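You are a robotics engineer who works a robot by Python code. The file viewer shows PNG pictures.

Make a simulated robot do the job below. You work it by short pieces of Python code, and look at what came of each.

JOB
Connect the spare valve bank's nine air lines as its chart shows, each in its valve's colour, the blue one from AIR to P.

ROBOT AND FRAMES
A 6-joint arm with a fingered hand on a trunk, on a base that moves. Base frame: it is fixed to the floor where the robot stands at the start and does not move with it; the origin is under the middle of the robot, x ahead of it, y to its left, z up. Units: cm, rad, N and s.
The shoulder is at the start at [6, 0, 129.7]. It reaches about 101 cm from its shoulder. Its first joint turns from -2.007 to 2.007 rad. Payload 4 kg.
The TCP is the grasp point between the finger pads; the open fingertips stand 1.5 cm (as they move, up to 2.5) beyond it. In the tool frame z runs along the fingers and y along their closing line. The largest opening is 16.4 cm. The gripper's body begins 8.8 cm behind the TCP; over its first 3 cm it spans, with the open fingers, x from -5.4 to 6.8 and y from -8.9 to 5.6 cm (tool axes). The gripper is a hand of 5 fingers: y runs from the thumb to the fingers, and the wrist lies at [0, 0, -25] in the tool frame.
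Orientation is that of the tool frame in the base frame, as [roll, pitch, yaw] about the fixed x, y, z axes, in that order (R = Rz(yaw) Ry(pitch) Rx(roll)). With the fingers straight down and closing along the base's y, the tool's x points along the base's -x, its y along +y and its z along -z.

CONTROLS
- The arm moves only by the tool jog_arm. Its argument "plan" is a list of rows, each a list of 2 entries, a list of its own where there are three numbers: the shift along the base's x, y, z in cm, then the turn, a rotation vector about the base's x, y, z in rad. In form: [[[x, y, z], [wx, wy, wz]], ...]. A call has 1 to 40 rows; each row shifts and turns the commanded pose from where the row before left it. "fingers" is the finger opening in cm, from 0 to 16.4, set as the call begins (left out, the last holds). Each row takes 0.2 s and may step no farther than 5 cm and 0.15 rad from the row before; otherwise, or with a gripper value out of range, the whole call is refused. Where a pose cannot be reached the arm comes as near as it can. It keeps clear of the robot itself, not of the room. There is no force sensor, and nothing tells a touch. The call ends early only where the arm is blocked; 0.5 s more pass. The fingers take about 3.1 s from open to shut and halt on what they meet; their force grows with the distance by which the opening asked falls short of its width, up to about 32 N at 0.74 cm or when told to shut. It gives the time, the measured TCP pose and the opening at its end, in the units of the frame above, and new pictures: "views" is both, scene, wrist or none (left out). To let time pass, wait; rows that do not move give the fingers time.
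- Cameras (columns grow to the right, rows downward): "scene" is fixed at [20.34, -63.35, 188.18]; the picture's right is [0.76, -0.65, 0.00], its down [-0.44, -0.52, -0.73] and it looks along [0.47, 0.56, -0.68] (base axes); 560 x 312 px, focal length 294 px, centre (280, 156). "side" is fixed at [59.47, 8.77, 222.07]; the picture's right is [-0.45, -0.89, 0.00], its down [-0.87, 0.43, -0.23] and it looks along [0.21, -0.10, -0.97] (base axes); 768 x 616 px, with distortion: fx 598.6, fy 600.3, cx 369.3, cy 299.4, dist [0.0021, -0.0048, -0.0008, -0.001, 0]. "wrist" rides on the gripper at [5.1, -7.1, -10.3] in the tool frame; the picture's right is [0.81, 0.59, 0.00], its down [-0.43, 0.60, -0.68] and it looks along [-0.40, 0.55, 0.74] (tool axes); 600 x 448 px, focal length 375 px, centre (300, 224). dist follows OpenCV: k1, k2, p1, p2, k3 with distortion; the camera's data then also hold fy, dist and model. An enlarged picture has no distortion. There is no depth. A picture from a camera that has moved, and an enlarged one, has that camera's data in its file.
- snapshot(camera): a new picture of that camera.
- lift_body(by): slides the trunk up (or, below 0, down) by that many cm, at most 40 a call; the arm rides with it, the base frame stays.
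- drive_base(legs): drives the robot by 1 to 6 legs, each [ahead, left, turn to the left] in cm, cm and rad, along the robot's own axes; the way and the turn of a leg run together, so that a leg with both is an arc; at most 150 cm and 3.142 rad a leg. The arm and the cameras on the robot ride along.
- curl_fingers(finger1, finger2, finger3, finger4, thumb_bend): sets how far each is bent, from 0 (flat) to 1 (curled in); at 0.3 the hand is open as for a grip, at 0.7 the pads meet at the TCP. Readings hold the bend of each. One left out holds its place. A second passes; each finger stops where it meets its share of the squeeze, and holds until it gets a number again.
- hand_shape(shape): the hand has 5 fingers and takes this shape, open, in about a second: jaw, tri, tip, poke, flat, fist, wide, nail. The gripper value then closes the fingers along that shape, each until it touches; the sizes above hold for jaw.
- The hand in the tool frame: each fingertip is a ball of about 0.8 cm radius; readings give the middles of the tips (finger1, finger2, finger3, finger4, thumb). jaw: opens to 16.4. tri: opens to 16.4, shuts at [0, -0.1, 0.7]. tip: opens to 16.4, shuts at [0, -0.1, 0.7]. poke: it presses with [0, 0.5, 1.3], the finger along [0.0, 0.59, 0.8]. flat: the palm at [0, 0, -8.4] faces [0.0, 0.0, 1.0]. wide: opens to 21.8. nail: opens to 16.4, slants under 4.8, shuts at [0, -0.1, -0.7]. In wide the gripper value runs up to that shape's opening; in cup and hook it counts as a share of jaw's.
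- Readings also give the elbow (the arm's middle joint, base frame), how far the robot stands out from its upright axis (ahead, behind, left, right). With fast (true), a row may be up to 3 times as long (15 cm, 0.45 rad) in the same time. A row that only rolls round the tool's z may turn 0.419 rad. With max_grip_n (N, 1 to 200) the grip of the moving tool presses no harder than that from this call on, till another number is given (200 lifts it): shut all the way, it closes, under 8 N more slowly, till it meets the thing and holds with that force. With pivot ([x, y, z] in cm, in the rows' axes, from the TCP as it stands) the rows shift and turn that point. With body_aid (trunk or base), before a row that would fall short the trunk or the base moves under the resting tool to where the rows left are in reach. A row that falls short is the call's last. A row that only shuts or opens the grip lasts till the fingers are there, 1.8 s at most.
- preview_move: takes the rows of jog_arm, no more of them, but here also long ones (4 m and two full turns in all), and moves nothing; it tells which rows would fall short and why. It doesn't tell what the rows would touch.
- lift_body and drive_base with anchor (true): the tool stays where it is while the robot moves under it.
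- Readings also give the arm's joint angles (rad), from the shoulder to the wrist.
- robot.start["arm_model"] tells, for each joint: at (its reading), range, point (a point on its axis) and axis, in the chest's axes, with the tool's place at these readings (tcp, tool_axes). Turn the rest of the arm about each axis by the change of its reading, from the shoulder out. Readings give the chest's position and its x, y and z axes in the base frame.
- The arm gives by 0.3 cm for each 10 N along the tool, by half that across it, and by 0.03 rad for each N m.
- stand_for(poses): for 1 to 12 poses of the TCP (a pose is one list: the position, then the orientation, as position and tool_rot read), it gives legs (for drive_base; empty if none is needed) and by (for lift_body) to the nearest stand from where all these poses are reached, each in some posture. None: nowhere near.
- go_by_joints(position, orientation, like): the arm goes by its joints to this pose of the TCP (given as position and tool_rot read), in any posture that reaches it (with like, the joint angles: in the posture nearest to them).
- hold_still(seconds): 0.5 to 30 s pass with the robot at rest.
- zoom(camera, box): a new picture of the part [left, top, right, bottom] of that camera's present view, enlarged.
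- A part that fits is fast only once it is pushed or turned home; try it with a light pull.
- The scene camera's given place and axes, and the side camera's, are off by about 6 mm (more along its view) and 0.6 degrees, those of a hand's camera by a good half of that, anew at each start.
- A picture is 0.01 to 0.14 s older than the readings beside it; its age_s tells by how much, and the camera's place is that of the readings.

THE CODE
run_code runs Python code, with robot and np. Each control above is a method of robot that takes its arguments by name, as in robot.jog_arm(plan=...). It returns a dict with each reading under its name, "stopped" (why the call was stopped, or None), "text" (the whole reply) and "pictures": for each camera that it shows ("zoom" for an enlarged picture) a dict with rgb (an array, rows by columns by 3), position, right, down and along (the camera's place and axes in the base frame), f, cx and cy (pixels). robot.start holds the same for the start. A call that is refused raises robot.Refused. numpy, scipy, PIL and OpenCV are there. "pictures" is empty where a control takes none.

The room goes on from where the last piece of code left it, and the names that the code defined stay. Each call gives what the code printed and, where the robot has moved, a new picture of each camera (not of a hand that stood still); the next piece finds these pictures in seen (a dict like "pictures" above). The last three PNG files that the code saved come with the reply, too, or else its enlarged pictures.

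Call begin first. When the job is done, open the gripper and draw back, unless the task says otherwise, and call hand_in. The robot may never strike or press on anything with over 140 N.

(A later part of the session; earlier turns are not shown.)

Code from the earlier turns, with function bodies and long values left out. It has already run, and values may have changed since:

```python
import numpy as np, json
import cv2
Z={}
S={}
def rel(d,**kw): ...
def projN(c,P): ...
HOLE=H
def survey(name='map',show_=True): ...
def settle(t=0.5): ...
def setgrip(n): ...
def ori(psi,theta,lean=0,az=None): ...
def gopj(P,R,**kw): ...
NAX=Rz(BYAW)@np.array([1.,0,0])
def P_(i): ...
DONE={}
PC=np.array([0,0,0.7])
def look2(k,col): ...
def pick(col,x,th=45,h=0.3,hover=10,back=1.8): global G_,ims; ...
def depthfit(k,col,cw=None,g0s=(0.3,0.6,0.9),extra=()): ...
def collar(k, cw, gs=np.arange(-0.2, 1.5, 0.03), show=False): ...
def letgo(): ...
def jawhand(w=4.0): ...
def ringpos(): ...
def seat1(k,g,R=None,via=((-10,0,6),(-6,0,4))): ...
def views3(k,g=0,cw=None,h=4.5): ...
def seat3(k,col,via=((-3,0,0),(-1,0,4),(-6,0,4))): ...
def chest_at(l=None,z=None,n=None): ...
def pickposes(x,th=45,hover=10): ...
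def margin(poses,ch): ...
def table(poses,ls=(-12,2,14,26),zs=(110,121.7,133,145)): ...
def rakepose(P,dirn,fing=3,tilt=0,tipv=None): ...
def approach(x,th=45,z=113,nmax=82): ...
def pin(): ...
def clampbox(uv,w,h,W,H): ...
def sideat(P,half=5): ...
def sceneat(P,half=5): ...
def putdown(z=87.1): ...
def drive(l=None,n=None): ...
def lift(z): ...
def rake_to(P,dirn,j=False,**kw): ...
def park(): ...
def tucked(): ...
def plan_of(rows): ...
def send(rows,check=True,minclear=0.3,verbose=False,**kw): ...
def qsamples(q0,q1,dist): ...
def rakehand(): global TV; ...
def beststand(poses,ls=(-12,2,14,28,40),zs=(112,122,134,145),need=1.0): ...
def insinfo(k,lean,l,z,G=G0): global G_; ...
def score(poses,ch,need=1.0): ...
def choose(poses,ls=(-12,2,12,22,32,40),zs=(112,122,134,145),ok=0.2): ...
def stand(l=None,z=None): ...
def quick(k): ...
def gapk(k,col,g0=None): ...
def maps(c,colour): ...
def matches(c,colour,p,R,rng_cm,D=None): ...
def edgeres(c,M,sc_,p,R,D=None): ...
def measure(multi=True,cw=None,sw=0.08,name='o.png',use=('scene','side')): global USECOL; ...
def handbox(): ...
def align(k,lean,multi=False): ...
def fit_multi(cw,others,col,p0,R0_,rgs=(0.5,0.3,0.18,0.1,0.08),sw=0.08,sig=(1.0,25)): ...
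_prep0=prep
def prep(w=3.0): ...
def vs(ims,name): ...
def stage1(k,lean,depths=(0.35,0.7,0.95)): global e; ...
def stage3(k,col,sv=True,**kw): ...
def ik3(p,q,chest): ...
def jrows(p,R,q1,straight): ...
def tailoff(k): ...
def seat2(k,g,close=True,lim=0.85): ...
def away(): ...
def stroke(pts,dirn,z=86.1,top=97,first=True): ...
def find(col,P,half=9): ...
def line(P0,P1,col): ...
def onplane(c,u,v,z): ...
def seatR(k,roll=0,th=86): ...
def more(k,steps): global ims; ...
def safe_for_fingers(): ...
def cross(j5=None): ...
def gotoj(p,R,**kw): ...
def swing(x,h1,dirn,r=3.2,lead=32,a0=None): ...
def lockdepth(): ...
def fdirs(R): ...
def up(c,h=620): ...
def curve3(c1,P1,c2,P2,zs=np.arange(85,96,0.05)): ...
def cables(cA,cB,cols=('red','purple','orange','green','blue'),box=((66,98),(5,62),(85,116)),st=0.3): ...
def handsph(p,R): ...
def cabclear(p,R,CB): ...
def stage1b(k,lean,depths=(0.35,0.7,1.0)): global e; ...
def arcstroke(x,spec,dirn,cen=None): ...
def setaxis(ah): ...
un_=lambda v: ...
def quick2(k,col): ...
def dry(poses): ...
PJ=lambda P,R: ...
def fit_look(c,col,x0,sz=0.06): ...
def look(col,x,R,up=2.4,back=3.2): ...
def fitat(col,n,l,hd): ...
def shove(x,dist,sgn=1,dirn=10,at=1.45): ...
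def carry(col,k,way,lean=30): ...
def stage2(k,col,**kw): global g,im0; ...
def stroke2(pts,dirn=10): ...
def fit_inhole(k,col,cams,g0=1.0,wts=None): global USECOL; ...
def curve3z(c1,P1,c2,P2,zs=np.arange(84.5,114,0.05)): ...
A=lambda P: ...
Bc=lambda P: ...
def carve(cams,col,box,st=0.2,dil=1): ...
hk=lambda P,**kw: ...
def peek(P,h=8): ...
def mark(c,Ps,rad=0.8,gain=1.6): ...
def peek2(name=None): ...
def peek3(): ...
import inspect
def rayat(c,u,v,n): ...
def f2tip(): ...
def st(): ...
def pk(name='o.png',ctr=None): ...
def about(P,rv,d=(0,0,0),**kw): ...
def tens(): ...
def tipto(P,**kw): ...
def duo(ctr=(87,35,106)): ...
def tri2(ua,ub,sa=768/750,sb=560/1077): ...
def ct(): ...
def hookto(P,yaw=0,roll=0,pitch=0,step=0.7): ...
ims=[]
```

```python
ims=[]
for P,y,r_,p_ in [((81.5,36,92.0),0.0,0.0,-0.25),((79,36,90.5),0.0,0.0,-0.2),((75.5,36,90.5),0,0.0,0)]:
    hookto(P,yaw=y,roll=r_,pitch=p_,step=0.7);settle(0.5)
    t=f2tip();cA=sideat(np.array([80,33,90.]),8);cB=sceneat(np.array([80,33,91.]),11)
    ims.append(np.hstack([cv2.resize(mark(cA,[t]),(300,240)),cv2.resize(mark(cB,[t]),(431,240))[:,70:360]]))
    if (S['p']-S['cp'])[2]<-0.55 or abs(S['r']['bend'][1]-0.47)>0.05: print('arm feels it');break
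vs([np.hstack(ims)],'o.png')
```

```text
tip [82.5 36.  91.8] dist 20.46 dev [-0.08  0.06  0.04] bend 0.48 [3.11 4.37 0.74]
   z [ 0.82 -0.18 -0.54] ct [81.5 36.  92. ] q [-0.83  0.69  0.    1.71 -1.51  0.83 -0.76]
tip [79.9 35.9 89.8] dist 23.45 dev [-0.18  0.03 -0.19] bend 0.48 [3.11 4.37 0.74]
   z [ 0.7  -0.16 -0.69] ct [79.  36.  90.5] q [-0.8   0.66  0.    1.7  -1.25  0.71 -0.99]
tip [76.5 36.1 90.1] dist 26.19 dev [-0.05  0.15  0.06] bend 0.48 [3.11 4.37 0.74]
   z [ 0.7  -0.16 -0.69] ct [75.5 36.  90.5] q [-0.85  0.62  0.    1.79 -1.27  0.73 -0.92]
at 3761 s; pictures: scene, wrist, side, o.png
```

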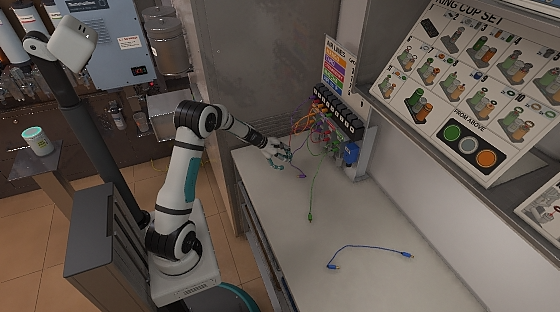

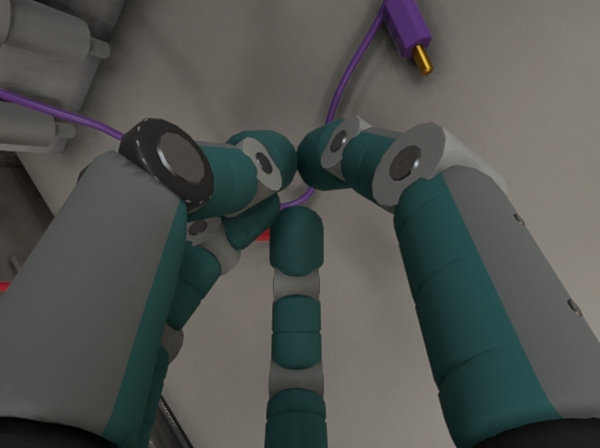

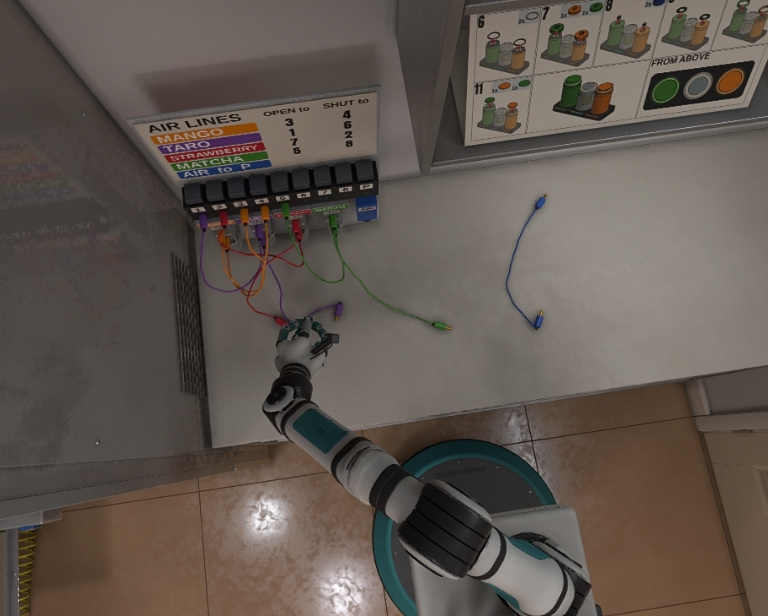

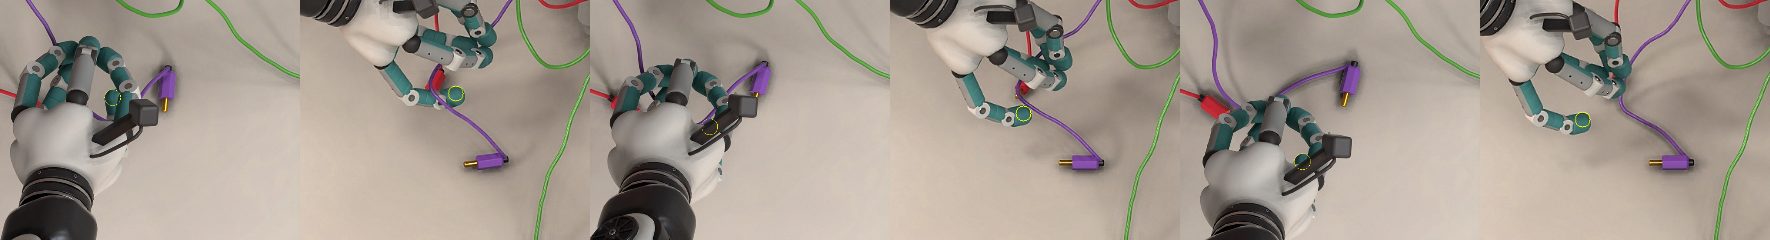

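```python
rel([-4,0,4],step=1.5);rel([-2,-6,8],step=2)
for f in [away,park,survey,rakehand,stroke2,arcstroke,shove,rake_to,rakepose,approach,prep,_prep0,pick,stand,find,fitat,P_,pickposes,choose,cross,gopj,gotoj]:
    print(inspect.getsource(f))
```

```text
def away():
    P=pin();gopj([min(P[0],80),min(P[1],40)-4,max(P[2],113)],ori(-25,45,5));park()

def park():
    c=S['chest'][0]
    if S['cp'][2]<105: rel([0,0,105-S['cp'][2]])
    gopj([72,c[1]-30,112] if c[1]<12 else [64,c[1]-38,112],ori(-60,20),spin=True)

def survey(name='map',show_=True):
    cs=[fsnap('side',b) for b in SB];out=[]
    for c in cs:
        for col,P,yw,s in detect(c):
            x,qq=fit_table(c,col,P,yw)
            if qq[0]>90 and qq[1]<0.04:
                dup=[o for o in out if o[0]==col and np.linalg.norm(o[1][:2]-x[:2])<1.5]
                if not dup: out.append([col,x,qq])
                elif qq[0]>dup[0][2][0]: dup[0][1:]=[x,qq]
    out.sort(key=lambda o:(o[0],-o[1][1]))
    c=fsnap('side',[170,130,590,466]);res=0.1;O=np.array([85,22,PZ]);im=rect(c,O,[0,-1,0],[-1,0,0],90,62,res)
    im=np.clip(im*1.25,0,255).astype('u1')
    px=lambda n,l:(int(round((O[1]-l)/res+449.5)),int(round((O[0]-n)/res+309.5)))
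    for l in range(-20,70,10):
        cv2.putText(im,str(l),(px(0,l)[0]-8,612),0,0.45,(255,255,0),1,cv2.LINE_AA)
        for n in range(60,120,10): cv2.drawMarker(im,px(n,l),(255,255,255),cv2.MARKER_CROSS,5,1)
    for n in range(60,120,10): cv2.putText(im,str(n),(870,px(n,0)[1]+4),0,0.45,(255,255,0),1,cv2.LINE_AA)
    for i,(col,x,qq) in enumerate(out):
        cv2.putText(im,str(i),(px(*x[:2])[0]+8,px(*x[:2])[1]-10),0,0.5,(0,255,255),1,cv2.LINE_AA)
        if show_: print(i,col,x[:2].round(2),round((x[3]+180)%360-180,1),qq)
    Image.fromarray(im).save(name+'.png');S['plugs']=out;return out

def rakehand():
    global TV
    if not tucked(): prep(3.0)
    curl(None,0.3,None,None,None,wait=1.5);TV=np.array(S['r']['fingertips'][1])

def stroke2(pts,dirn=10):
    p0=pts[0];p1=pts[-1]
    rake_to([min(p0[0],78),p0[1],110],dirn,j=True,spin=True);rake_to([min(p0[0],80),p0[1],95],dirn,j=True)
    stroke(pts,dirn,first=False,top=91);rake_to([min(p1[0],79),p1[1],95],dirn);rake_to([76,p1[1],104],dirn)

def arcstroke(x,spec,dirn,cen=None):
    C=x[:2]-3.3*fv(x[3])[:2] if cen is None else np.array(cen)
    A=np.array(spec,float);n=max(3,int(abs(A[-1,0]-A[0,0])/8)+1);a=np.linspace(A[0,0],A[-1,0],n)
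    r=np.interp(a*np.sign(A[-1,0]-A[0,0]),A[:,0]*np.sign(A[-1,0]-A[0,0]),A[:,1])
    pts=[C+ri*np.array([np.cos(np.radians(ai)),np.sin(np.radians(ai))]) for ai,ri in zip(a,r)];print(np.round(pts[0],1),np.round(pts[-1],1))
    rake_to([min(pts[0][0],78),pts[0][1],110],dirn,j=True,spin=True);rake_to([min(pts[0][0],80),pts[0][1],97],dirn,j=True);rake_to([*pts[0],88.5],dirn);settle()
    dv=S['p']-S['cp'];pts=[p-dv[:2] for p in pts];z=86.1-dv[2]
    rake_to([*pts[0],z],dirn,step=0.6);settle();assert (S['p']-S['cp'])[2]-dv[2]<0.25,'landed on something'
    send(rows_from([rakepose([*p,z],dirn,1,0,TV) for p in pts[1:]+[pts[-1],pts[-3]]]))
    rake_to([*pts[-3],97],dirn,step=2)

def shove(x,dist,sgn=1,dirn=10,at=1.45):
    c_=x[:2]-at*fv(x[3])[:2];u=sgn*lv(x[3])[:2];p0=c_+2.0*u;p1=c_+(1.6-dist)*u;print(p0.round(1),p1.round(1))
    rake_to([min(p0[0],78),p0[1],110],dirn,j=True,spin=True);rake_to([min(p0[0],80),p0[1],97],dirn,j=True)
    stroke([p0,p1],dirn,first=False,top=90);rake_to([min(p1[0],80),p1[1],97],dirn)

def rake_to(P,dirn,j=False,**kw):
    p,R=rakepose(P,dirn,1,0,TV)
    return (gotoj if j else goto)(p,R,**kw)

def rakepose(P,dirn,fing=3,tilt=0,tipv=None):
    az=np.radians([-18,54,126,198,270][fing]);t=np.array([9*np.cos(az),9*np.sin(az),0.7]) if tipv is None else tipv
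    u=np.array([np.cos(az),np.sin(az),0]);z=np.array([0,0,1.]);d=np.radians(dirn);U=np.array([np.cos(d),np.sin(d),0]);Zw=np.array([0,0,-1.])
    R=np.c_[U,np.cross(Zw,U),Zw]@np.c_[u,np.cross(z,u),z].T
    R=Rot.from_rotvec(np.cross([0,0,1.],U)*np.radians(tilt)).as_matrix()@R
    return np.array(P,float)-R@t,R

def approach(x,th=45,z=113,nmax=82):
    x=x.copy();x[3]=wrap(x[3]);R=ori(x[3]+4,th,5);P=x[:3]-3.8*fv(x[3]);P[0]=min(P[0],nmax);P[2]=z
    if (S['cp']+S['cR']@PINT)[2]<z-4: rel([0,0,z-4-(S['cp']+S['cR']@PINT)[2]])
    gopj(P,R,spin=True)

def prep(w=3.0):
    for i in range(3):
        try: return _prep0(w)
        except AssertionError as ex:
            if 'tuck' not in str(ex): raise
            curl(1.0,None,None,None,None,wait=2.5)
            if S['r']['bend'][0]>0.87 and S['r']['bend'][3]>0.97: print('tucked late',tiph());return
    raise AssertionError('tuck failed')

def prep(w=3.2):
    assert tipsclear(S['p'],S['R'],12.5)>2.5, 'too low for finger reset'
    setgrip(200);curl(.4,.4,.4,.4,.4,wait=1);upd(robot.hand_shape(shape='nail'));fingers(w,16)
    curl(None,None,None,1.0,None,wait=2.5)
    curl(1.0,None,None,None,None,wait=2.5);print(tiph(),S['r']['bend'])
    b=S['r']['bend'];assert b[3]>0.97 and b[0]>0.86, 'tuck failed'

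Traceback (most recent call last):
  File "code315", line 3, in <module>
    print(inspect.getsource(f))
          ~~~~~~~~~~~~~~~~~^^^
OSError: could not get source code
at 3764 s; pictures: scene, wrist, side
```

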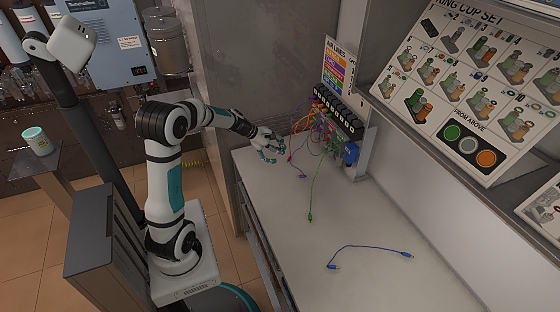

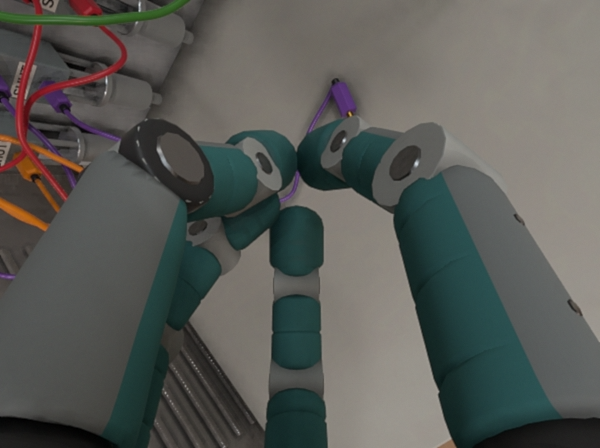

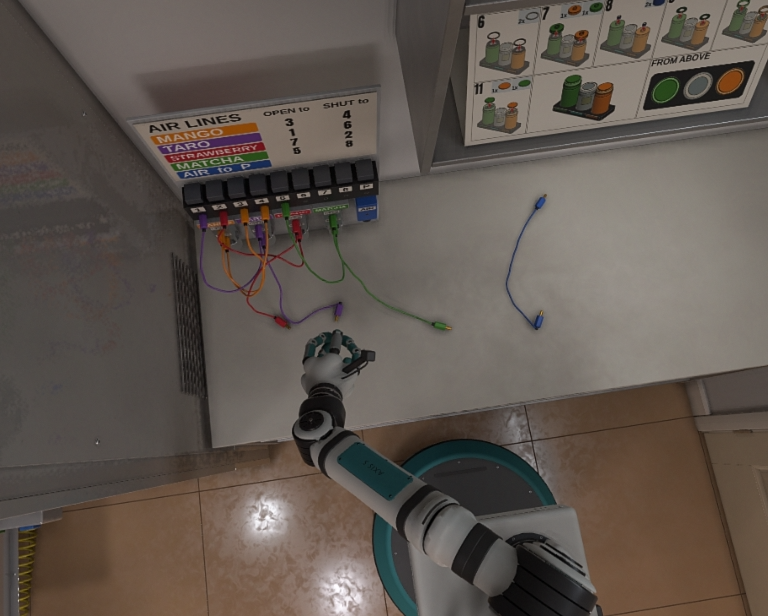

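```python
rel([0,0,8]);setgrip(200)
gopj([70,10,113],ori(-25,10,5),spin=True);print(S['q'])
for k,col in DONE.items(): gapk(k,col,0.0)
out=survey()
```

```text
[-0.211 -0.086  0.     2.011 -0.044  1.025  1.932]
gap GS (np.float64(-0.1), 85, array([ 0.4,  1.4, 32.5]))
gap GO (np.float64(0.02), 122, array([-0.5,  0.1, 18. ]))
gap MS (np.float64(-0.05), 66, array([ 0.8, -2.4, -2. ]))
gap MO (np.float64(-0.09), 54, array([ -0.8,   4.2, -10. ]))
gap TS (np.float64(0.18), 86, array([-5.1,  7.3, 18.2]))
gap TO (np.float64(-0.03), 107, array([ 1. ,  1. , 24.8]))
gap 1 (np.float64(-0.05), 110, array([-0.3,  0.2, 42.8]))
gap SS (np.float64(-0.09), 109, array([-0.4,  2. , 31.7]))
gap 2 (np.float64(-0.06), 77, array([-0.2,  0.5, 40.3]))
gap 3 (np.float64(-0.06), 65, array([  0.9,   1.2, -11.5]))
gap 4 (np.float64(-0.03), 75, array([-0.2,  0.1, -5.5]))
gap SO (np.float64(-0.04), 132, array([-0.1, -0.2, -7.7]))
gap 5 (np.float64(-0.03), 100, array([  0.9,  -0.7, -21.5]))
0 blue [ 76.48 -15.22] -28.7 (145, 0.01)
1 blue [104.81 -21.87] -42.8 (139, 0.007)
2 purple [83.45 31.23] 158.1 (147, 0.016)
3 red [82.89 43.37] -133.9 (156, 0.01)
at 3773 s; pictures: scene, wrist, side, map.png
```

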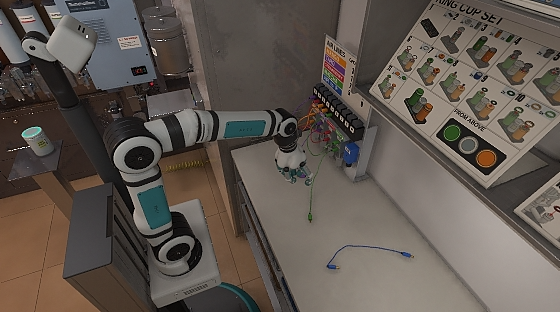

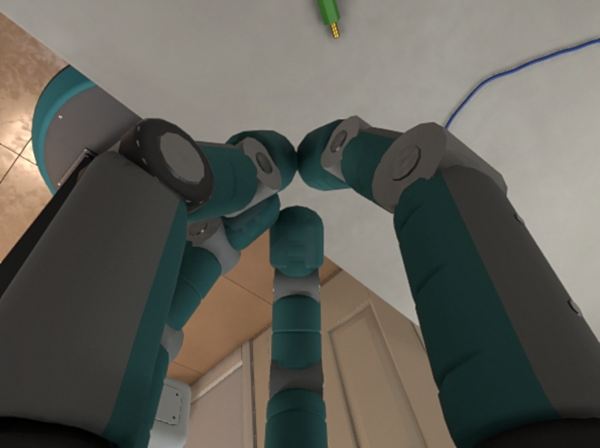

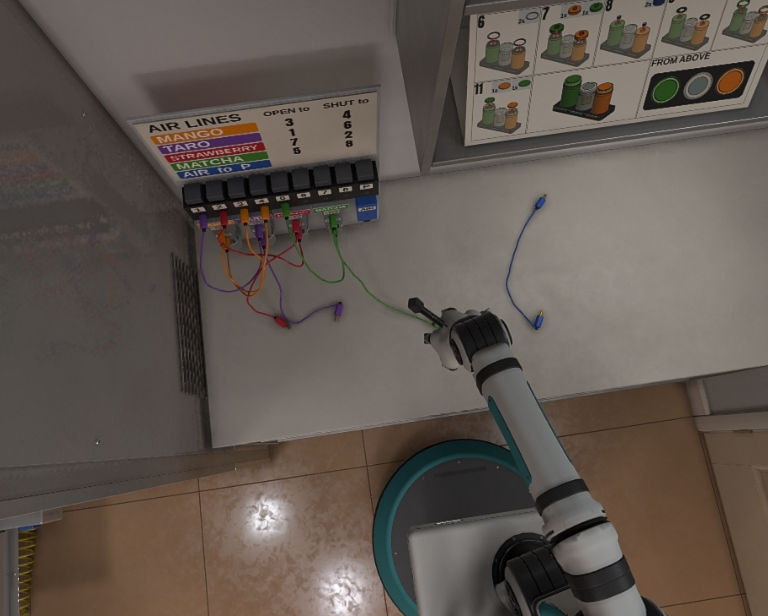

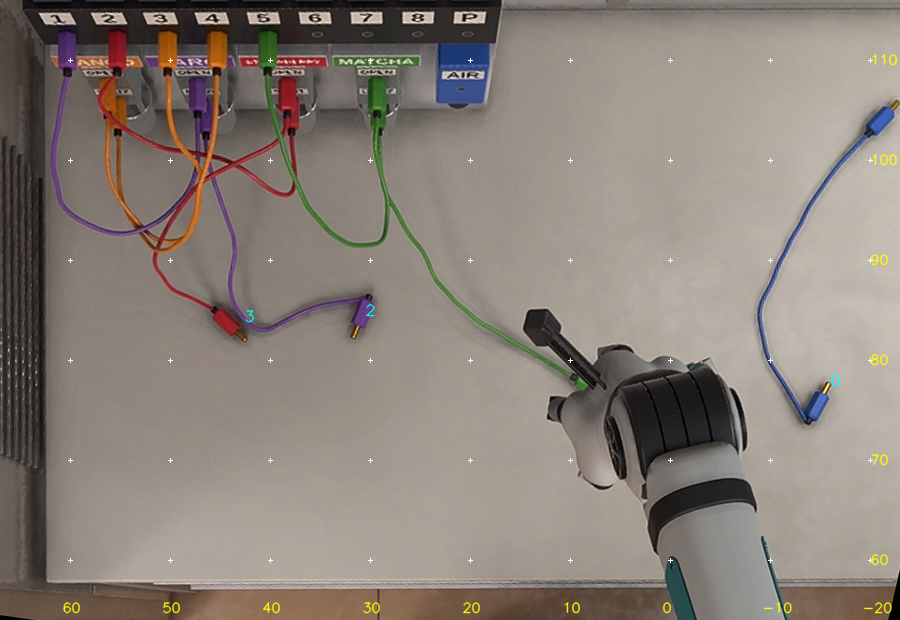

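```python
cs=[sideat(HOLE['TS']-1.5*NAX,3),sceneat(HOLE['TS']-1.5*NAX+[0,0,2],4.5)]
a=[up(cs[0],450),up(cs[1],450)]
vs([np.hstack(a+[cv2.resize(look2('TS','purple'),(225,450))])],'o.png')
for i in range(3): gapk('TS','purple',0.0)
```

```text
gap TS (np.float64(0.18), 86, array([-5. ,  7.1, 16.7]))
gap TS (np.float64(0.18), 84, array([-5.1,  7.3, 18.1]))
gap TS (np.float64(0.18), 84, array([-5. ,  7.3, 18.3]))
at 3773 s; pictures: o.png
```

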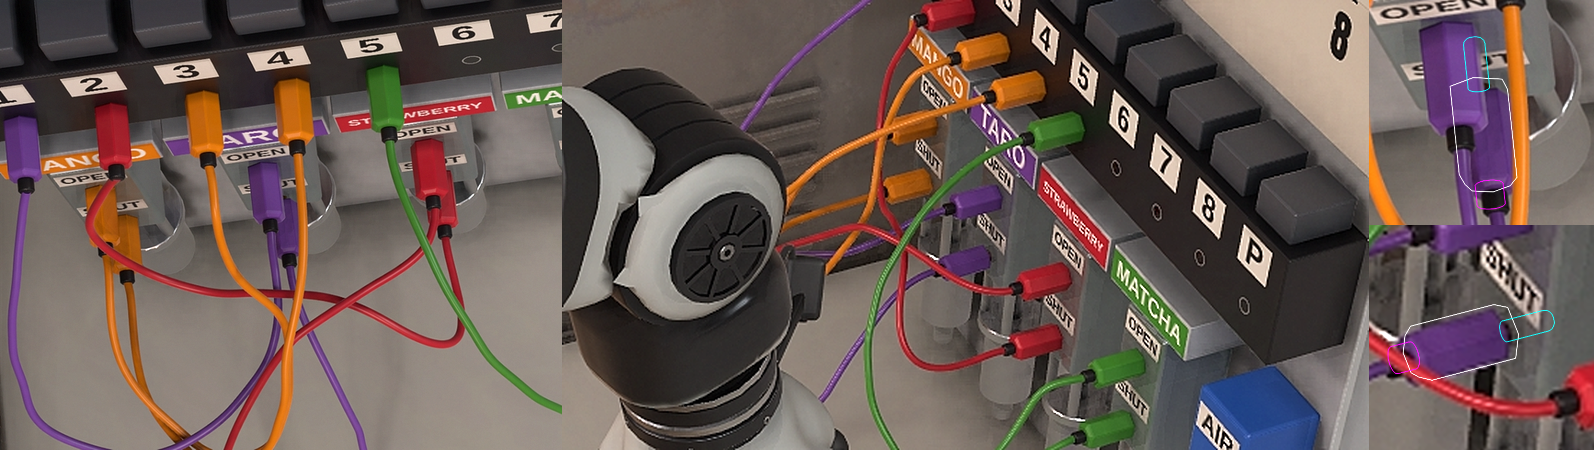

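```python
park()
c=sceneat(HOLE['TS']-1.5*NAX+[0,0,2],3);c2=sideat(HOLE['TS']-1.5*NAX,3)
def big(c,P,h=2.6,n=560):
    uv,z=projN(c,P);r=h*c['f']/z;M=np.array([[n/2/r,0,n/2-uv[0]*n/2/r],[0,n/2/r,n/2-uv[1]*n/2/r]])
    return np.clip(cv2.warpAffine(c['rgb'],M,(n,n),flags=cv2.INTER_CUBIC)*1.9,0,255).astype('u1')
vs([np.hstack([big(c,HOLE['TS']-1.2*NAX),big(c,HOLE['TO']-1.2*NAX),big(c2,HOLE['TS']-1.5*NAX,3.5)])],'o.png')
```

```text
at 3777 s; pictures: scene, wrist, side, o.png
```

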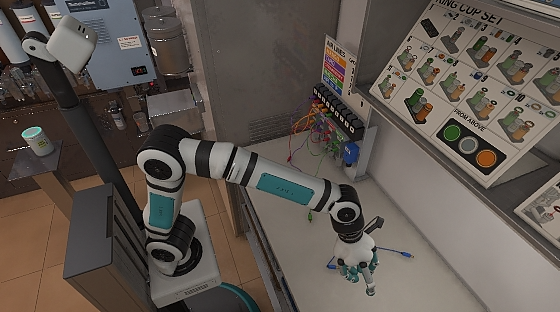

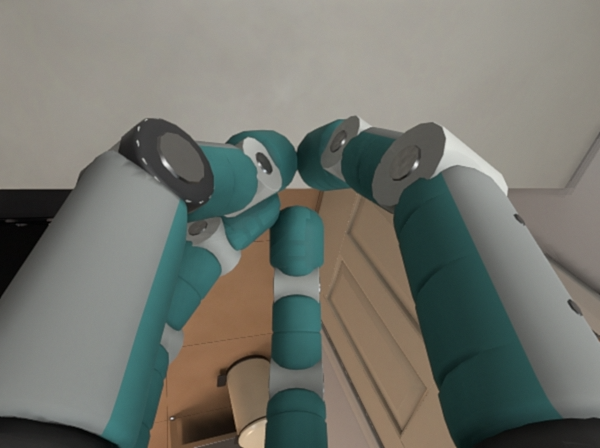

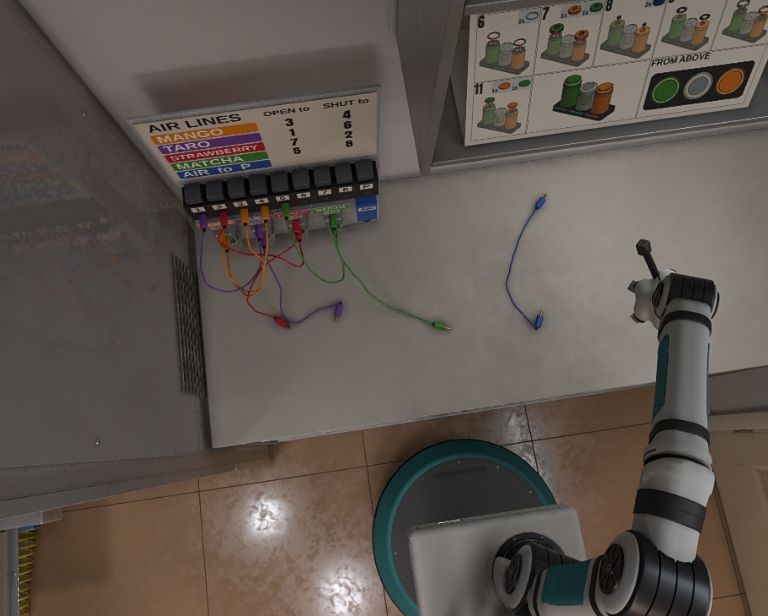

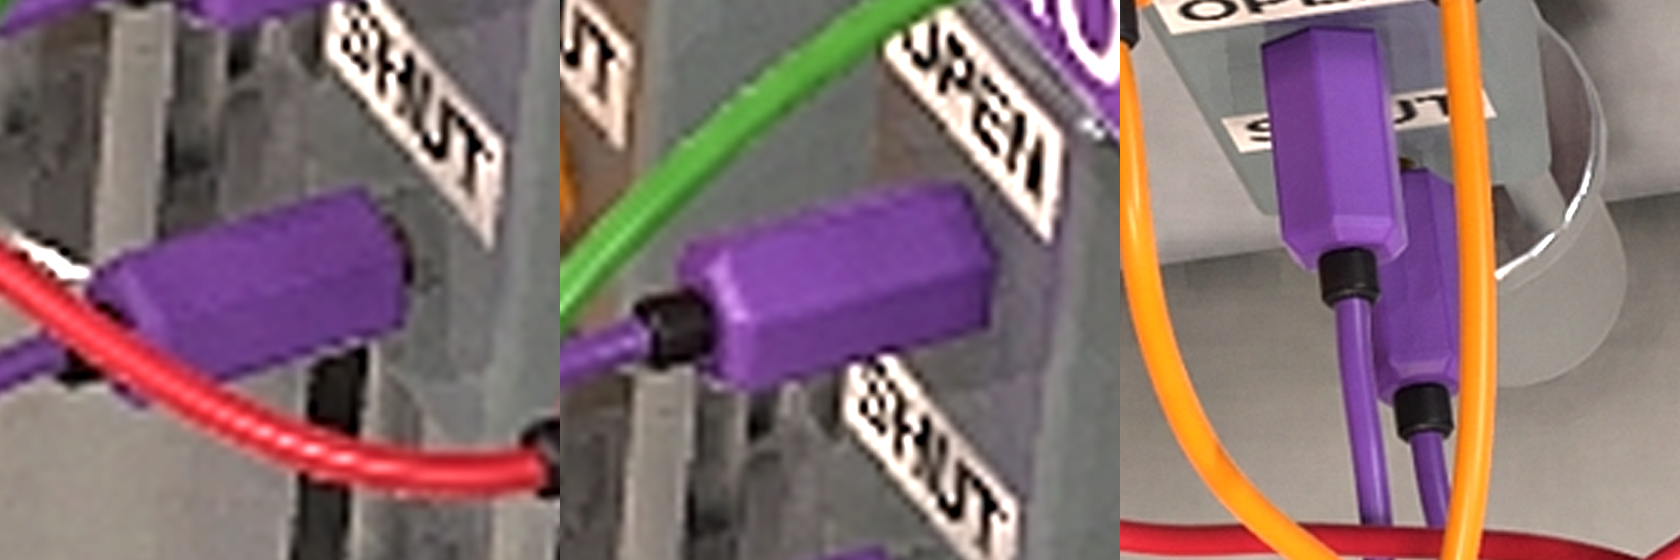

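```python
DONE.pop('TS',None)
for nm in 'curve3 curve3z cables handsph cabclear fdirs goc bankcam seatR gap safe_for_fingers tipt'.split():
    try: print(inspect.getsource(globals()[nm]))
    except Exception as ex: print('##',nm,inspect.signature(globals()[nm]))
import dis
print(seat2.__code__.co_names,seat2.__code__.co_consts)
cA=sideat(np.array([91,44,101.]),12);cB=sceneat(np.array([91,44,101.]),12);Z['a']=cA;Z['b']=cB
vs([np.hstack([cv2.resize(mark(cA,[]),(750,600)),cv2.resize(mark(cB,[]),(1077,600))[:,20:1060]])],'o.png')
```

```text
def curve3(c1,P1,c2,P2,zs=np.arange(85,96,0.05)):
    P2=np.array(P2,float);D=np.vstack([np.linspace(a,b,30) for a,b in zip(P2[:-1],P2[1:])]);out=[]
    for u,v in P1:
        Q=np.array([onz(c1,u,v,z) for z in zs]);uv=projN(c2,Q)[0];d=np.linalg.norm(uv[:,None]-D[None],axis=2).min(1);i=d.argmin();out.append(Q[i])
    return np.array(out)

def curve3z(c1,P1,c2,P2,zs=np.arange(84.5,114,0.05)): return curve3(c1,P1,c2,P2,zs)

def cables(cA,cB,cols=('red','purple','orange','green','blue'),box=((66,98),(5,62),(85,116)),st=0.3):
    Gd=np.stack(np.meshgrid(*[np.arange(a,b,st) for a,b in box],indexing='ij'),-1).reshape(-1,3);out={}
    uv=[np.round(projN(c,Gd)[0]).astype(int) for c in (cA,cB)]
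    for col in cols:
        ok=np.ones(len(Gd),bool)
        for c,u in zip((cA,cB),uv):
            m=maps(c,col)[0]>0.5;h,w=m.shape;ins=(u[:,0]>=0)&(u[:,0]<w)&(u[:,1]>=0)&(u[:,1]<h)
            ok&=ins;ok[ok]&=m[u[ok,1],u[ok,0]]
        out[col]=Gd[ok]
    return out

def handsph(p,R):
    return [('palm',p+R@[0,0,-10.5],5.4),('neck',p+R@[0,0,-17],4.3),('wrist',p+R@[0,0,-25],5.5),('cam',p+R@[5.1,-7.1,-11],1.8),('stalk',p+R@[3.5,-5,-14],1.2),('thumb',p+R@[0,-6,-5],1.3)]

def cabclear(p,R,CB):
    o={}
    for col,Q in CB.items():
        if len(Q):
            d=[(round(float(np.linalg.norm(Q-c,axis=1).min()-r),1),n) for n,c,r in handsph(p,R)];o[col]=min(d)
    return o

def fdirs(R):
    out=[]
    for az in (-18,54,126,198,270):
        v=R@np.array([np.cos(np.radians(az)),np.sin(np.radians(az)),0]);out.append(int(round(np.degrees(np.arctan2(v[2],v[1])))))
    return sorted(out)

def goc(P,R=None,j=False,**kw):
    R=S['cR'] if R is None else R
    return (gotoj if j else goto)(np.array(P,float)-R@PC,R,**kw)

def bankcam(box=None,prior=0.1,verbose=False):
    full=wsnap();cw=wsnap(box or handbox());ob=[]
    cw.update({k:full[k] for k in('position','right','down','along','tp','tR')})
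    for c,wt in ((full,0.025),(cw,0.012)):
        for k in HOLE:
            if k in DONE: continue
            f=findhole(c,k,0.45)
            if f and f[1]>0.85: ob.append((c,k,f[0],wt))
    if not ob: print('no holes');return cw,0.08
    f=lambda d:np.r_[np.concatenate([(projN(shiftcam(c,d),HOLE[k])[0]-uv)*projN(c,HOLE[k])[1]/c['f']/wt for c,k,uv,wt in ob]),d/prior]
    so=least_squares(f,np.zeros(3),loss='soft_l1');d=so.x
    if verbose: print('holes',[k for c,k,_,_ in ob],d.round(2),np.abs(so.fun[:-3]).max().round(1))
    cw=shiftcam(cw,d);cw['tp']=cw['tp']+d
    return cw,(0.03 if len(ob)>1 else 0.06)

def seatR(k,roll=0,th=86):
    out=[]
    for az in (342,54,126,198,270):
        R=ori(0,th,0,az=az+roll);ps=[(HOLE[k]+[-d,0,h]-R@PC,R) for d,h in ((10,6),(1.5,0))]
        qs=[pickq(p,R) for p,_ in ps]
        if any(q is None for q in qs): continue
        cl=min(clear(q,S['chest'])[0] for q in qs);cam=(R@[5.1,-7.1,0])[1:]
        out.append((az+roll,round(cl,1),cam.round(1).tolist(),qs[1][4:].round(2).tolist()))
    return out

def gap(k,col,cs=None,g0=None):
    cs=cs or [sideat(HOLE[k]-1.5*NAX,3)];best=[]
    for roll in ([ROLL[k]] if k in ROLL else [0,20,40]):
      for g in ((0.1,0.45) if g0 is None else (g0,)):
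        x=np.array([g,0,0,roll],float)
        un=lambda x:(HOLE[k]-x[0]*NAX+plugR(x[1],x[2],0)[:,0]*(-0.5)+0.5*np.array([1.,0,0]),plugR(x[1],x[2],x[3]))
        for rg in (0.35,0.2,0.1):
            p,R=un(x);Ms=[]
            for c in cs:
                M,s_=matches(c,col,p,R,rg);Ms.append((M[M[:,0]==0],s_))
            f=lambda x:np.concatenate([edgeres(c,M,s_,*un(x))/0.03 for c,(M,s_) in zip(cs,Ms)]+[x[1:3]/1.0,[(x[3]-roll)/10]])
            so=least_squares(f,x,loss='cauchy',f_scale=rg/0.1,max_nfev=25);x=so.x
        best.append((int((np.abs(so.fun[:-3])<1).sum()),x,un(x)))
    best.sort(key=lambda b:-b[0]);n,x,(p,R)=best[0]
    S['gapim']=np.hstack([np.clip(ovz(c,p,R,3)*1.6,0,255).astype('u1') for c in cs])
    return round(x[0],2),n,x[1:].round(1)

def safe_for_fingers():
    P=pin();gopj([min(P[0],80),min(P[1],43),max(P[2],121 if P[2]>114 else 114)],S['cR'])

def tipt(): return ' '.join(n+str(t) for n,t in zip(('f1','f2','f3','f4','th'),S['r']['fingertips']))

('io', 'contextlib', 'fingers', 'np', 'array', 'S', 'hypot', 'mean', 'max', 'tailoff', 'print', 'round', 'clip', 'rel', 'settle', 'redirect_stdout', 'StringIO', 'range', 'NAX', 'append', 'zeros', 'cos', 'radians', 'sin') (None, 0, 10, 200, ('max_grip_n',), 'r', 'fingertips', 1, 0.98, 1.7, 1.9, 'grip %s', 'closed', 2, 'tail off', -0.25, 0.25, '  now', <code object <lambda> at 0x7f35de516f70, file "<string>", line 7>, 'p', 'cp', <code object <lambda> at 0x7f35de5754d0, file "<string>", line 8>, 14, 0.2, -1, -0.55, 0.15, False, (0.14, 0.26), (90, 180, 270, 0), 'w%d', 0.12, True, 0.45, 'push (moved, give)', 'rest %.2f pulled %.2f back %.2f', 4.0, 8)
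at 3777 s; pictures: o.png
```

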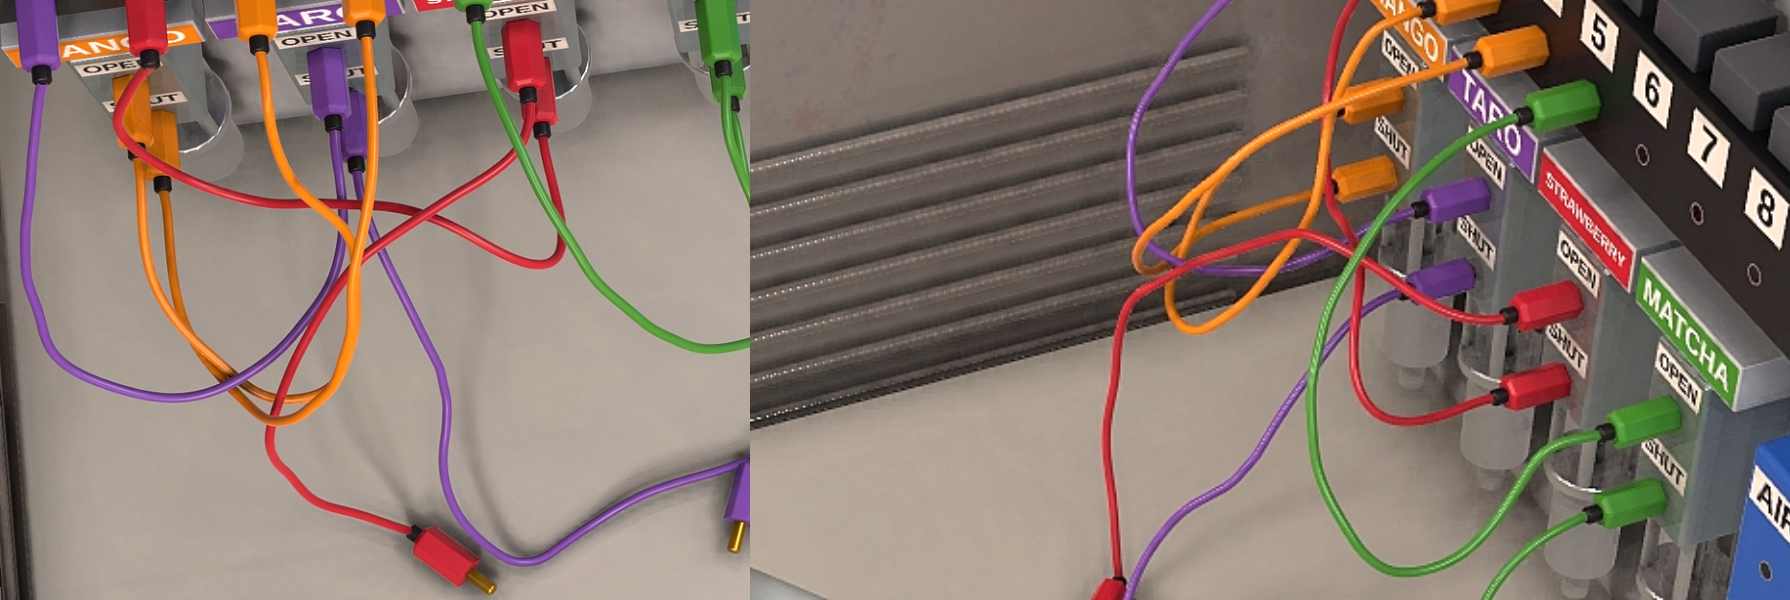

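```python
def dens(P,step=4):
    P=np.array(P,float);from scipy.interpolate import CubicSpline
    s=np.r_[0,np.cumsum(np.linalg.norm(np.diff(P,axis=0),axis=1))];return CubicSpline(s,P)(np.linspace(0,s[-1],int(s[-1]/step)+2))
def rays(c,U):
    d=c['along']+np.outer((U[:,0]-c['cx'])/c['f'],c['right'])+np.outer((U[:,1]-c['cy'])/c.get('fy',c['f']),c['down']);return d/np.linalg.norm(d,axis=1)[:,None]
def stereo(Pa,Pb):
    A_=dens(Pa)*768/750;B_=(dens(Pb)-[730,0])*560/1077;ca,cb=Z['a'],Z['b'];da,db=rays(ca,A_),rays(cb,B_);w=ca['position']-cb['position']
    N=np.cross(da[:,None],db[None]);C=np.abs(N@w)/np.linalg.norm(N,axis=2);n,m=C.shape;D=np.full((n,m),1e9);D[0,0]=C[0,0]
    for i in range(n):
        for j in range(m):
            if i or j: D[i,j]=C[i,j]+min(D[i-1,j-1] if i and j else 1e9,(D[i-1,j]+0.03) if i else 1e9,(D[i,j-1]+0.03) if j else 1e9)
    i,j=n-1,m-1;pp=[(i,j)]
    while i or j:
        o=[(D[i-1,j-1] if i and j else 1e9,i-1,j-1),((D[i-1,j]+0.03) if i else 1e9,i-1,j),((D[i,j-1]+0.03) if j else 1e9,i,j-1)];_,i,j=min(o);pp.append((i,j))
    Q=[]
    for i,j in pp[::-1]:
        t=np.linalg.lstsq(np.c_[da[i],-db[j]],-w,rcond=None)[0];Q.append((ca['position']+t[0]*da[i]+cb['position']+t[1]*db[j])/2)
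    Q=np.array(Q);from scipy.ndimage import gaussian_filter1d;Q=gaussian_filter1d(Q,3,axis=0,mode='nearest')
    s=np.r_[0,np.cumsum(np.linalg.norm(np.diff(Q,axis=0),axis=1))];ss=np.arange(0,s[-1],0.5)
    print('len',round(s[-1],1),'res',round(D[-1,-1]/len(pp),2));return np.c_[[np.interp(ss,s,Q[:,k]) for k in range(3)]].T
TR={'SO':([(527,98),(522,135),(490,170),(440,207),(380,248),(335,290),(300,345),(278,400),(270,450),(310,500),(370,520),(413,532)],[(1508,318),(1465,318),(1420,298),(1370,260),(1335,237),(1290,234),(1230,250),(1175,272),(1130,300),(1115,360),(1107,450),(1115,530),(1120,578)]),
'SS':([(542,130),(552,185),(561,230),(545,263),(500,250),(450,222),(400,206),(330,204),(250,200),(180,182),(130,150),(118,115),(125,92)],[(1500,397),(1450,417),(1395,421),(1360,395),(1355,340),(1360,280),(1348,240),(1330,200),(1325,130),(1335,40),(1350,0)]),
'TO':([(333,125),(340,180),(341,240),(325,300),(280,355),(220,390),(160,398),(90,383),(45,340),(27,250),(33,160)],[(1418,210),(1380,228),(1320,260),(1260,272),(1190,266),(1145,235),(1130,170),(1140,110),(1180,45),(1228,0)]),
'O4':([(367,32),(371,130),(362,220),(354,290),(350,345),(330,392),(300,412),(270,420),(235,395),(195,350),(172,290),(166,230),(163,185)],[(1473,60),(1400,80),(1320,112),(1250,150),(1190,200),(1145,238),(1138,265),(1160,270),(1200,232),(1270,210),(1338,187)]),
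'O3':([(260,45),(268,130),(300,195),(345,232),(356,280),(350,345),(320,392),(275,400),(225,375),(175,328),(150,280),(141,220),(137,155)],[(1428,8),(1380,25),(1340,70),(1325,140),(1318,205),(1290,260),(1240,312),(1195,330),(1170,305),(1185,240),(1215,175),(1290,130),(1342,110)]),
'TS':([(358,168),(372,230),(405,300),(440,370),(446,420),(446,480),(470,535),(500,556)],[(1408,290),(1365,318),(1320,365),(1270,435),(1225,487),(1180,512),(1145,555),(1130,598)]),
'G5':([(476,15),(495,100),(545,200),(600,290),(660,335),(715,350)],[(1523,117),(1450,155),(1380,225),(1330,310),(1311,410),(1330,505),(1375,562)])}
CBL={}
for k,(a,b) in TR.items():
    print(k,end=' ');CBL[k]=stereo(a,b);print('   ',' '.join(str(tuple(np.round(p,1).tolist())) for p in CBL[k][::5]))
```

```text
SO len 33.8 res 0.04
    (97.6, 36.8, 103.4) (95.4, 37.9, 103.7) (93.9, 39.7, 104.6) (92.6, 41.5, 105.5) (91.7, 43.7, 104.6) (90.8, 45.5, 103.2) (89.5, 47.0, 101.6) (88.0, 48.3, 100.1) (86.7, 49.2, 98.2) (86.3, 49.5, 95.8) (86.2, 49.6, 93.3) (85.8, 49.0, 90.9) (85.7, 48.2, 88.5) (85.4, 46.8, 86.5)
SS len 32.1 res 0.06
    (97.7, 36.8, 99.2) (95.3, 36.6, 99.1) (92.9, 36.6, 99.8) (91.5, 37.6, 101.5) (92.2, 39.1, 103.1) (93.2, 41.0, 104.2) (94.2, 42.8, 102.8) (95.1, 44.7, 101.5) (95.3, 47.0, 102.0) (95.9, 49.4, 102.5) (96.9, 51.5, 103.0) (97.2, 52.2, 105.3) (97.3, 52.0, 107.8)
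TO len 28.7 res 0.15
    (97.6, 44.6, 103.4) (95.2, 44.7, 102.6) (93.0, 45.2, 101.6) (91.0, 46.4, 100.8) (89.6, 48.3, 100.0) (88.8, 50.6, 99.7) (88.7, 53.1, 99.9) (89.4, 55.2, 99.5) (89.9, 56.2, 101.7) (91.0, 56.6, 103.9) (92.3, 56.4, 106.0) (93.8, 55.7, 107.9)
O4 len 34.0 res 0.05
    (97.5, 41.5, 112.9) (95.0, 41.7, 112.7) (92.7, 42.2, 111.9) (90.6, 42.9, 110.8) (88.8, 43.6, 109.2) (87.3, 44.3, 107.4) (86.3, 45.5, 105.4) (86.3, 47.0, 103.4) (86.7, 48.4, 101.4) (87.8, 49.7, 99.6) (89.6, 51.0, 98.4) (91.7, 52.1, 99.0) (94.1, 52.5, 98.9) (96.6, 52.5, 98.6)
O3 len 33.8 res 0.04
    (97.6, 45.5, 112.9) (95.3, 45.7, 112.1) (93.9, 45.7, 110.1) (93.5, 45.3, 107.6) (92.9, 44.5, 105.4) (92.0, 44.3, 103.1) (90.8, 44.8, 101.0) (89.5, 45.7, 99.0) (88.3, 47.6, 98.4) (88.9, 49.9, 98.4) (90.5, 51.6, 99.4) (91.9, 52.4, 101.2) (94.1, 52.7, 102.4) (96.5, 52.5, 103.0)
TS len 20.3 res 0.09
    (97.3, 44.3, 99.4) (95.1, 44.2, 98.2) (93.1, 43.7, 96.8) (91.2, 43.0, 95.4) (89.5, 42.6, 93.5) (87.6, 42.9, 92.0) (85.8, 43.3, 90.3) (84.7, 43.2, 88.1) (83.4, 41.9, 88.4)
G5 len 23.1 res 0.11
    (97.6, 37.5, 112.8) (95.2, 37.4, 112.2) (92.9, 36.7, 111.5) (90.8, 35.9, 110.4) (89.1, 35.2, 108.7) (87.8, 34.1, 106.9) (86.9, 32.7, 105.1) (87.0, 32.0, 102.8) (87.7, 32.1, 100.5) (88.5, 31.5, 98.3)
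at 3777 s; pictures: none, as the robot has not moved
```

```python
for az in (330,342,354,42,54,66,186,198,210,258,270,282):
    R=ori(0,86,0,az=az);print(az,fdirs(R),'cam',(R@[5.1,-7.1,0])[1:].round(1))
print(HOLE['TS'],NAX)
for az in (198,342,270):
  for l,z in [(2,112),(12,112),(22,112),(32,112),(40,112),(12,122),(22,122),(32,122)]:
    R=ori(0,86,0,az=az);ps=[(HOLE['TS']+v-R@PC,R) for v in ([-20,-2,-4],[-11,-2,-4.5],[-2,0,0])]
    m,q,c=margin(ps,chest_at(l,z));print(az,l,z,round(m,2),None if q is None else q.round(2),c)
dis.dis(seat2)
```

```text
cur)
                UNARY_NEGATIVE
                LIST_EXTEND              1
                CALL                     1
                POP_TOP
                LOAD_GLOBAL             29 (settle + NULL)
                CALL                     0
                POP_TOP

  20   L18:     LOAD_FAST               11 (out)
                LOAD_ATTR               39 (append + NULL|self)
                LOAD_FAST               12 (st)
                PUSH_NULL
                CALL                     0
                CALL                     1
                POP_TOP

  21   L19:     LOAD_FAST               11 (out)
                LOAD_CONST              24 (-1)
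                BINARY_SUBSCR
                LOAD_CONST               7 (1)
                BINARY_SUBSCR
                LOAD_FAST                3 (lim)
                UNARY_NEGATIVE
                COMPARE_OP              18 (bool(<))
                POP_JUMP_IF_TRUE        18 (to L21)
                LOAD_FAST               11 (out)
                LOAD_CONST              24 (-1)
                BINARY_SUBSCR
                LOAD_CONST               1 (0)
                BINARY_SUBSCR
                LOAD_FAST                1 (g)
                LOAD_CONST              33 (0.45)
                BINARY_OP                0 (+)
                COMPARE_OP             148 (bool(>))
       L20:     POP_JUMP_IF_TRUE         3 (to L21)
                EXTENDED_ARG             1
                JUMP_BACKWARD          407 (to L7)
       L21:     POP_TOP
                JUMP_FORWARD             2 (to L23)

  10   L22:     END_FOR
                POP_TOP

   9   L23:     LOAD_CONST               0 (None)
                LOAD_CONST               0 (None)
                LOAD_CONST               0 (None)
                CALL                     2
                POP_TOP

  22   L24:     LOAD_GLOBAL             21 (print + NULL)
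                LOAD_CONST              34 ('push (moved, give)')
                LOAD_FAST               11 (out)
                CALL                     2
                POP_TOP

  23            LOAD_GLOBAL             27 (rel + NULL)
                LOAD_GLOBAL             36 (NAX)
                LOAD_FAST               11 (out)
                LOAD_CONST              24 (-1)
                BINARY_SUBSCR
                LOAD_CONST               7 (1)
                BINARY_SUBSCR
                BINARY_OP                5 (*)
                CALL                     1
                POP_TOP
                LOAD_GLOBAL             29 (settle + NULL)
                CALL                     0
                POP_TOP
                LOAD_DEREF              24 (ring)
                PUSH_NULL
                CALL                     0
                LOAD_DEREF              23 (r0)
                BINARY_OP               10 (-)
                STORE_FAST              20 (r1)

  24            LOAD_FAST               20 (r1)
                LOAD_FAST                1 (g)
                LOAD_CONST              23 (0.2)
                BINARY_OP               10 (-)
                COMPARE_OP             148 (bool(>))
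                POP_JUMP_IF_FALSE       92 (to L25)
                LOAD_GLOBAL             27 (rel + NULL)
                LOAD_GLOBAL             36 (NAX)
                UNARY_NEGATIVE
                LOAD_CONST              23 (0.2)
                BINARY_OP                5 (*)
                CALL                     1
                POP_TOP
                LOAD_GLOBAL             29 (settle + NULL)
                CALL                     0
                POP_TOP
                LOAD_DEREF              24 (ring)
                PUSH_NULL
                CALL                     0
                LOAD_DEREF              23 (r0)
                BINARY_OP               10 (-)
                STORE_FAST              21 (r2)
                LOAD_GLOBAL             27 (rel + NULL)
                LOAD_GLOBAL             36 (NAX)
                LOAD_CONST              26 (0.15)
                BINARY_OP                5 (*)
                CALL                     1
                POP_TOP
                LOAD_GLOBAL             29 (settle + NULL)
                CALL                     0
                POP_TOP
                LOAD_GLOBAL             21 (print + NULL)
                LOAD_CONST              35 ('rest %.2f pulled %.2f back %.2f')
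                LOAD_FAST               20 (r1)
                LOAD_FAST               21 (r2)
                LOAD_DEREF              24 (ring)
                PUSH_NULL
                CALL                     0
                LOAD_DEREF              23 (r0)
                BINARY_OP               10 (-)
                BUILD_TUPLE              3
                BINARY_OP                6 (%)
                CALL                     1
                POP_TOP

  25   L25:     LOAD_GLOBAL              5 (fingers + NULL)
                LOAD_CONST              36 (4.0)
                LOAD_CONST              37 (8)
                CALL                     2
                POP_TOP
                RETURN_CONST             0 (None)

   9   L26:     PUSH_EXC_INFO
                WITH_EXCEPT_START
                TO_BOOL
                POP_JUMP_IF_TRUE         1 (to L27)
                RERAISE                  2
       L27:     POP_TOP
       L28:     POP_EXCEPT
                POP_TOP
                POP_TOP
                JUMP_BACKWARD_NO_INTERRUPT 184 (to L24)

  --   L29:     COPY                     3
                POP_EXCEPT
                RERAISE                  1
ExceptionTable:
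  L6 to L10 -> L26 [1] lasti
  L11 to L14 -> L26 [1] lasti
  L15 to L20 -> L26 [1] lasti
  L21 to L23 -> L26 [1] lasti
  L26 to L28 -> L29 [3] lasti

Disassembly of <code object <lambda> at 0x7f35de516f70, file "<string>", line 7>:
  --           COPY_FREE_VARS           1

   7           RESUME                   0
               LOAD_GLOBAL              0 (S)
               LOAD_CONST               1 ('p')
               BINARY_SUBSCR
               LOAD_GLOBAL              0 (S)
               LOAD_CONST               2 ('R')
               BINARY_SUBSCR
               LOAD_GLOBAL              2 (PC)
               BINARY_OP                4 (@)
               BINARY_OP                0 (+)
               LOAD_GLOBAL              4 (HOLE)
               LOAD_DEREF               0 (k)
               BINARY_SUBSCR
               BINARY_OP               10 (-)
               LOAD_CONST               3 (0)
               BINARY_SUBSCR
               RETURN_VALUE

Disassembly of <code object <lambda> at 0x7f35de5754d0, file "<string>", line 8>:
  --           COPY_FREE_VARS           3

   8           RESUME                   0
               LOAD_GLOBAL              1 (float + NULL)
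               LOAD_GLOBAL              3 (round + NULL)
               LOAD_DEREF               2 (ring)
               PUSH_NULL
               CALL                     0
               LOAD_DEREF               1 (r0)
               BINARY_OP               10 (-)
               LOAD_CONST               1 (2)
               CALL                     2
               CALL                     1
               LOAD_GLOBAL              1 (float + NULL)
               LOAD_GLOBAL              3 (round + NULL)
               LOAD_GLOBAL              4 (S)
               LOAD_CONST               2 ('p')
               BINARY_SUBSCR
               LOAD_GLOBAL              4 (S)
               LOAD_CONST               3 ('cp')
               BINARY_SUBSCR
               BINARY_OP               10 (-)
               LOAD_CONST               4 (0)
               BINARY_SUBSCR
               LOAD_DEREF               0 (d0)
               BINARY_OP               10 (-)
               LOAD_CONST               1 (2)
               CALL                     2
               CALL                     1
               BUILD_TUPLE              2
               RETURN_VALUE
at 3777 s; pictures: none, as the robot has not moved
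```

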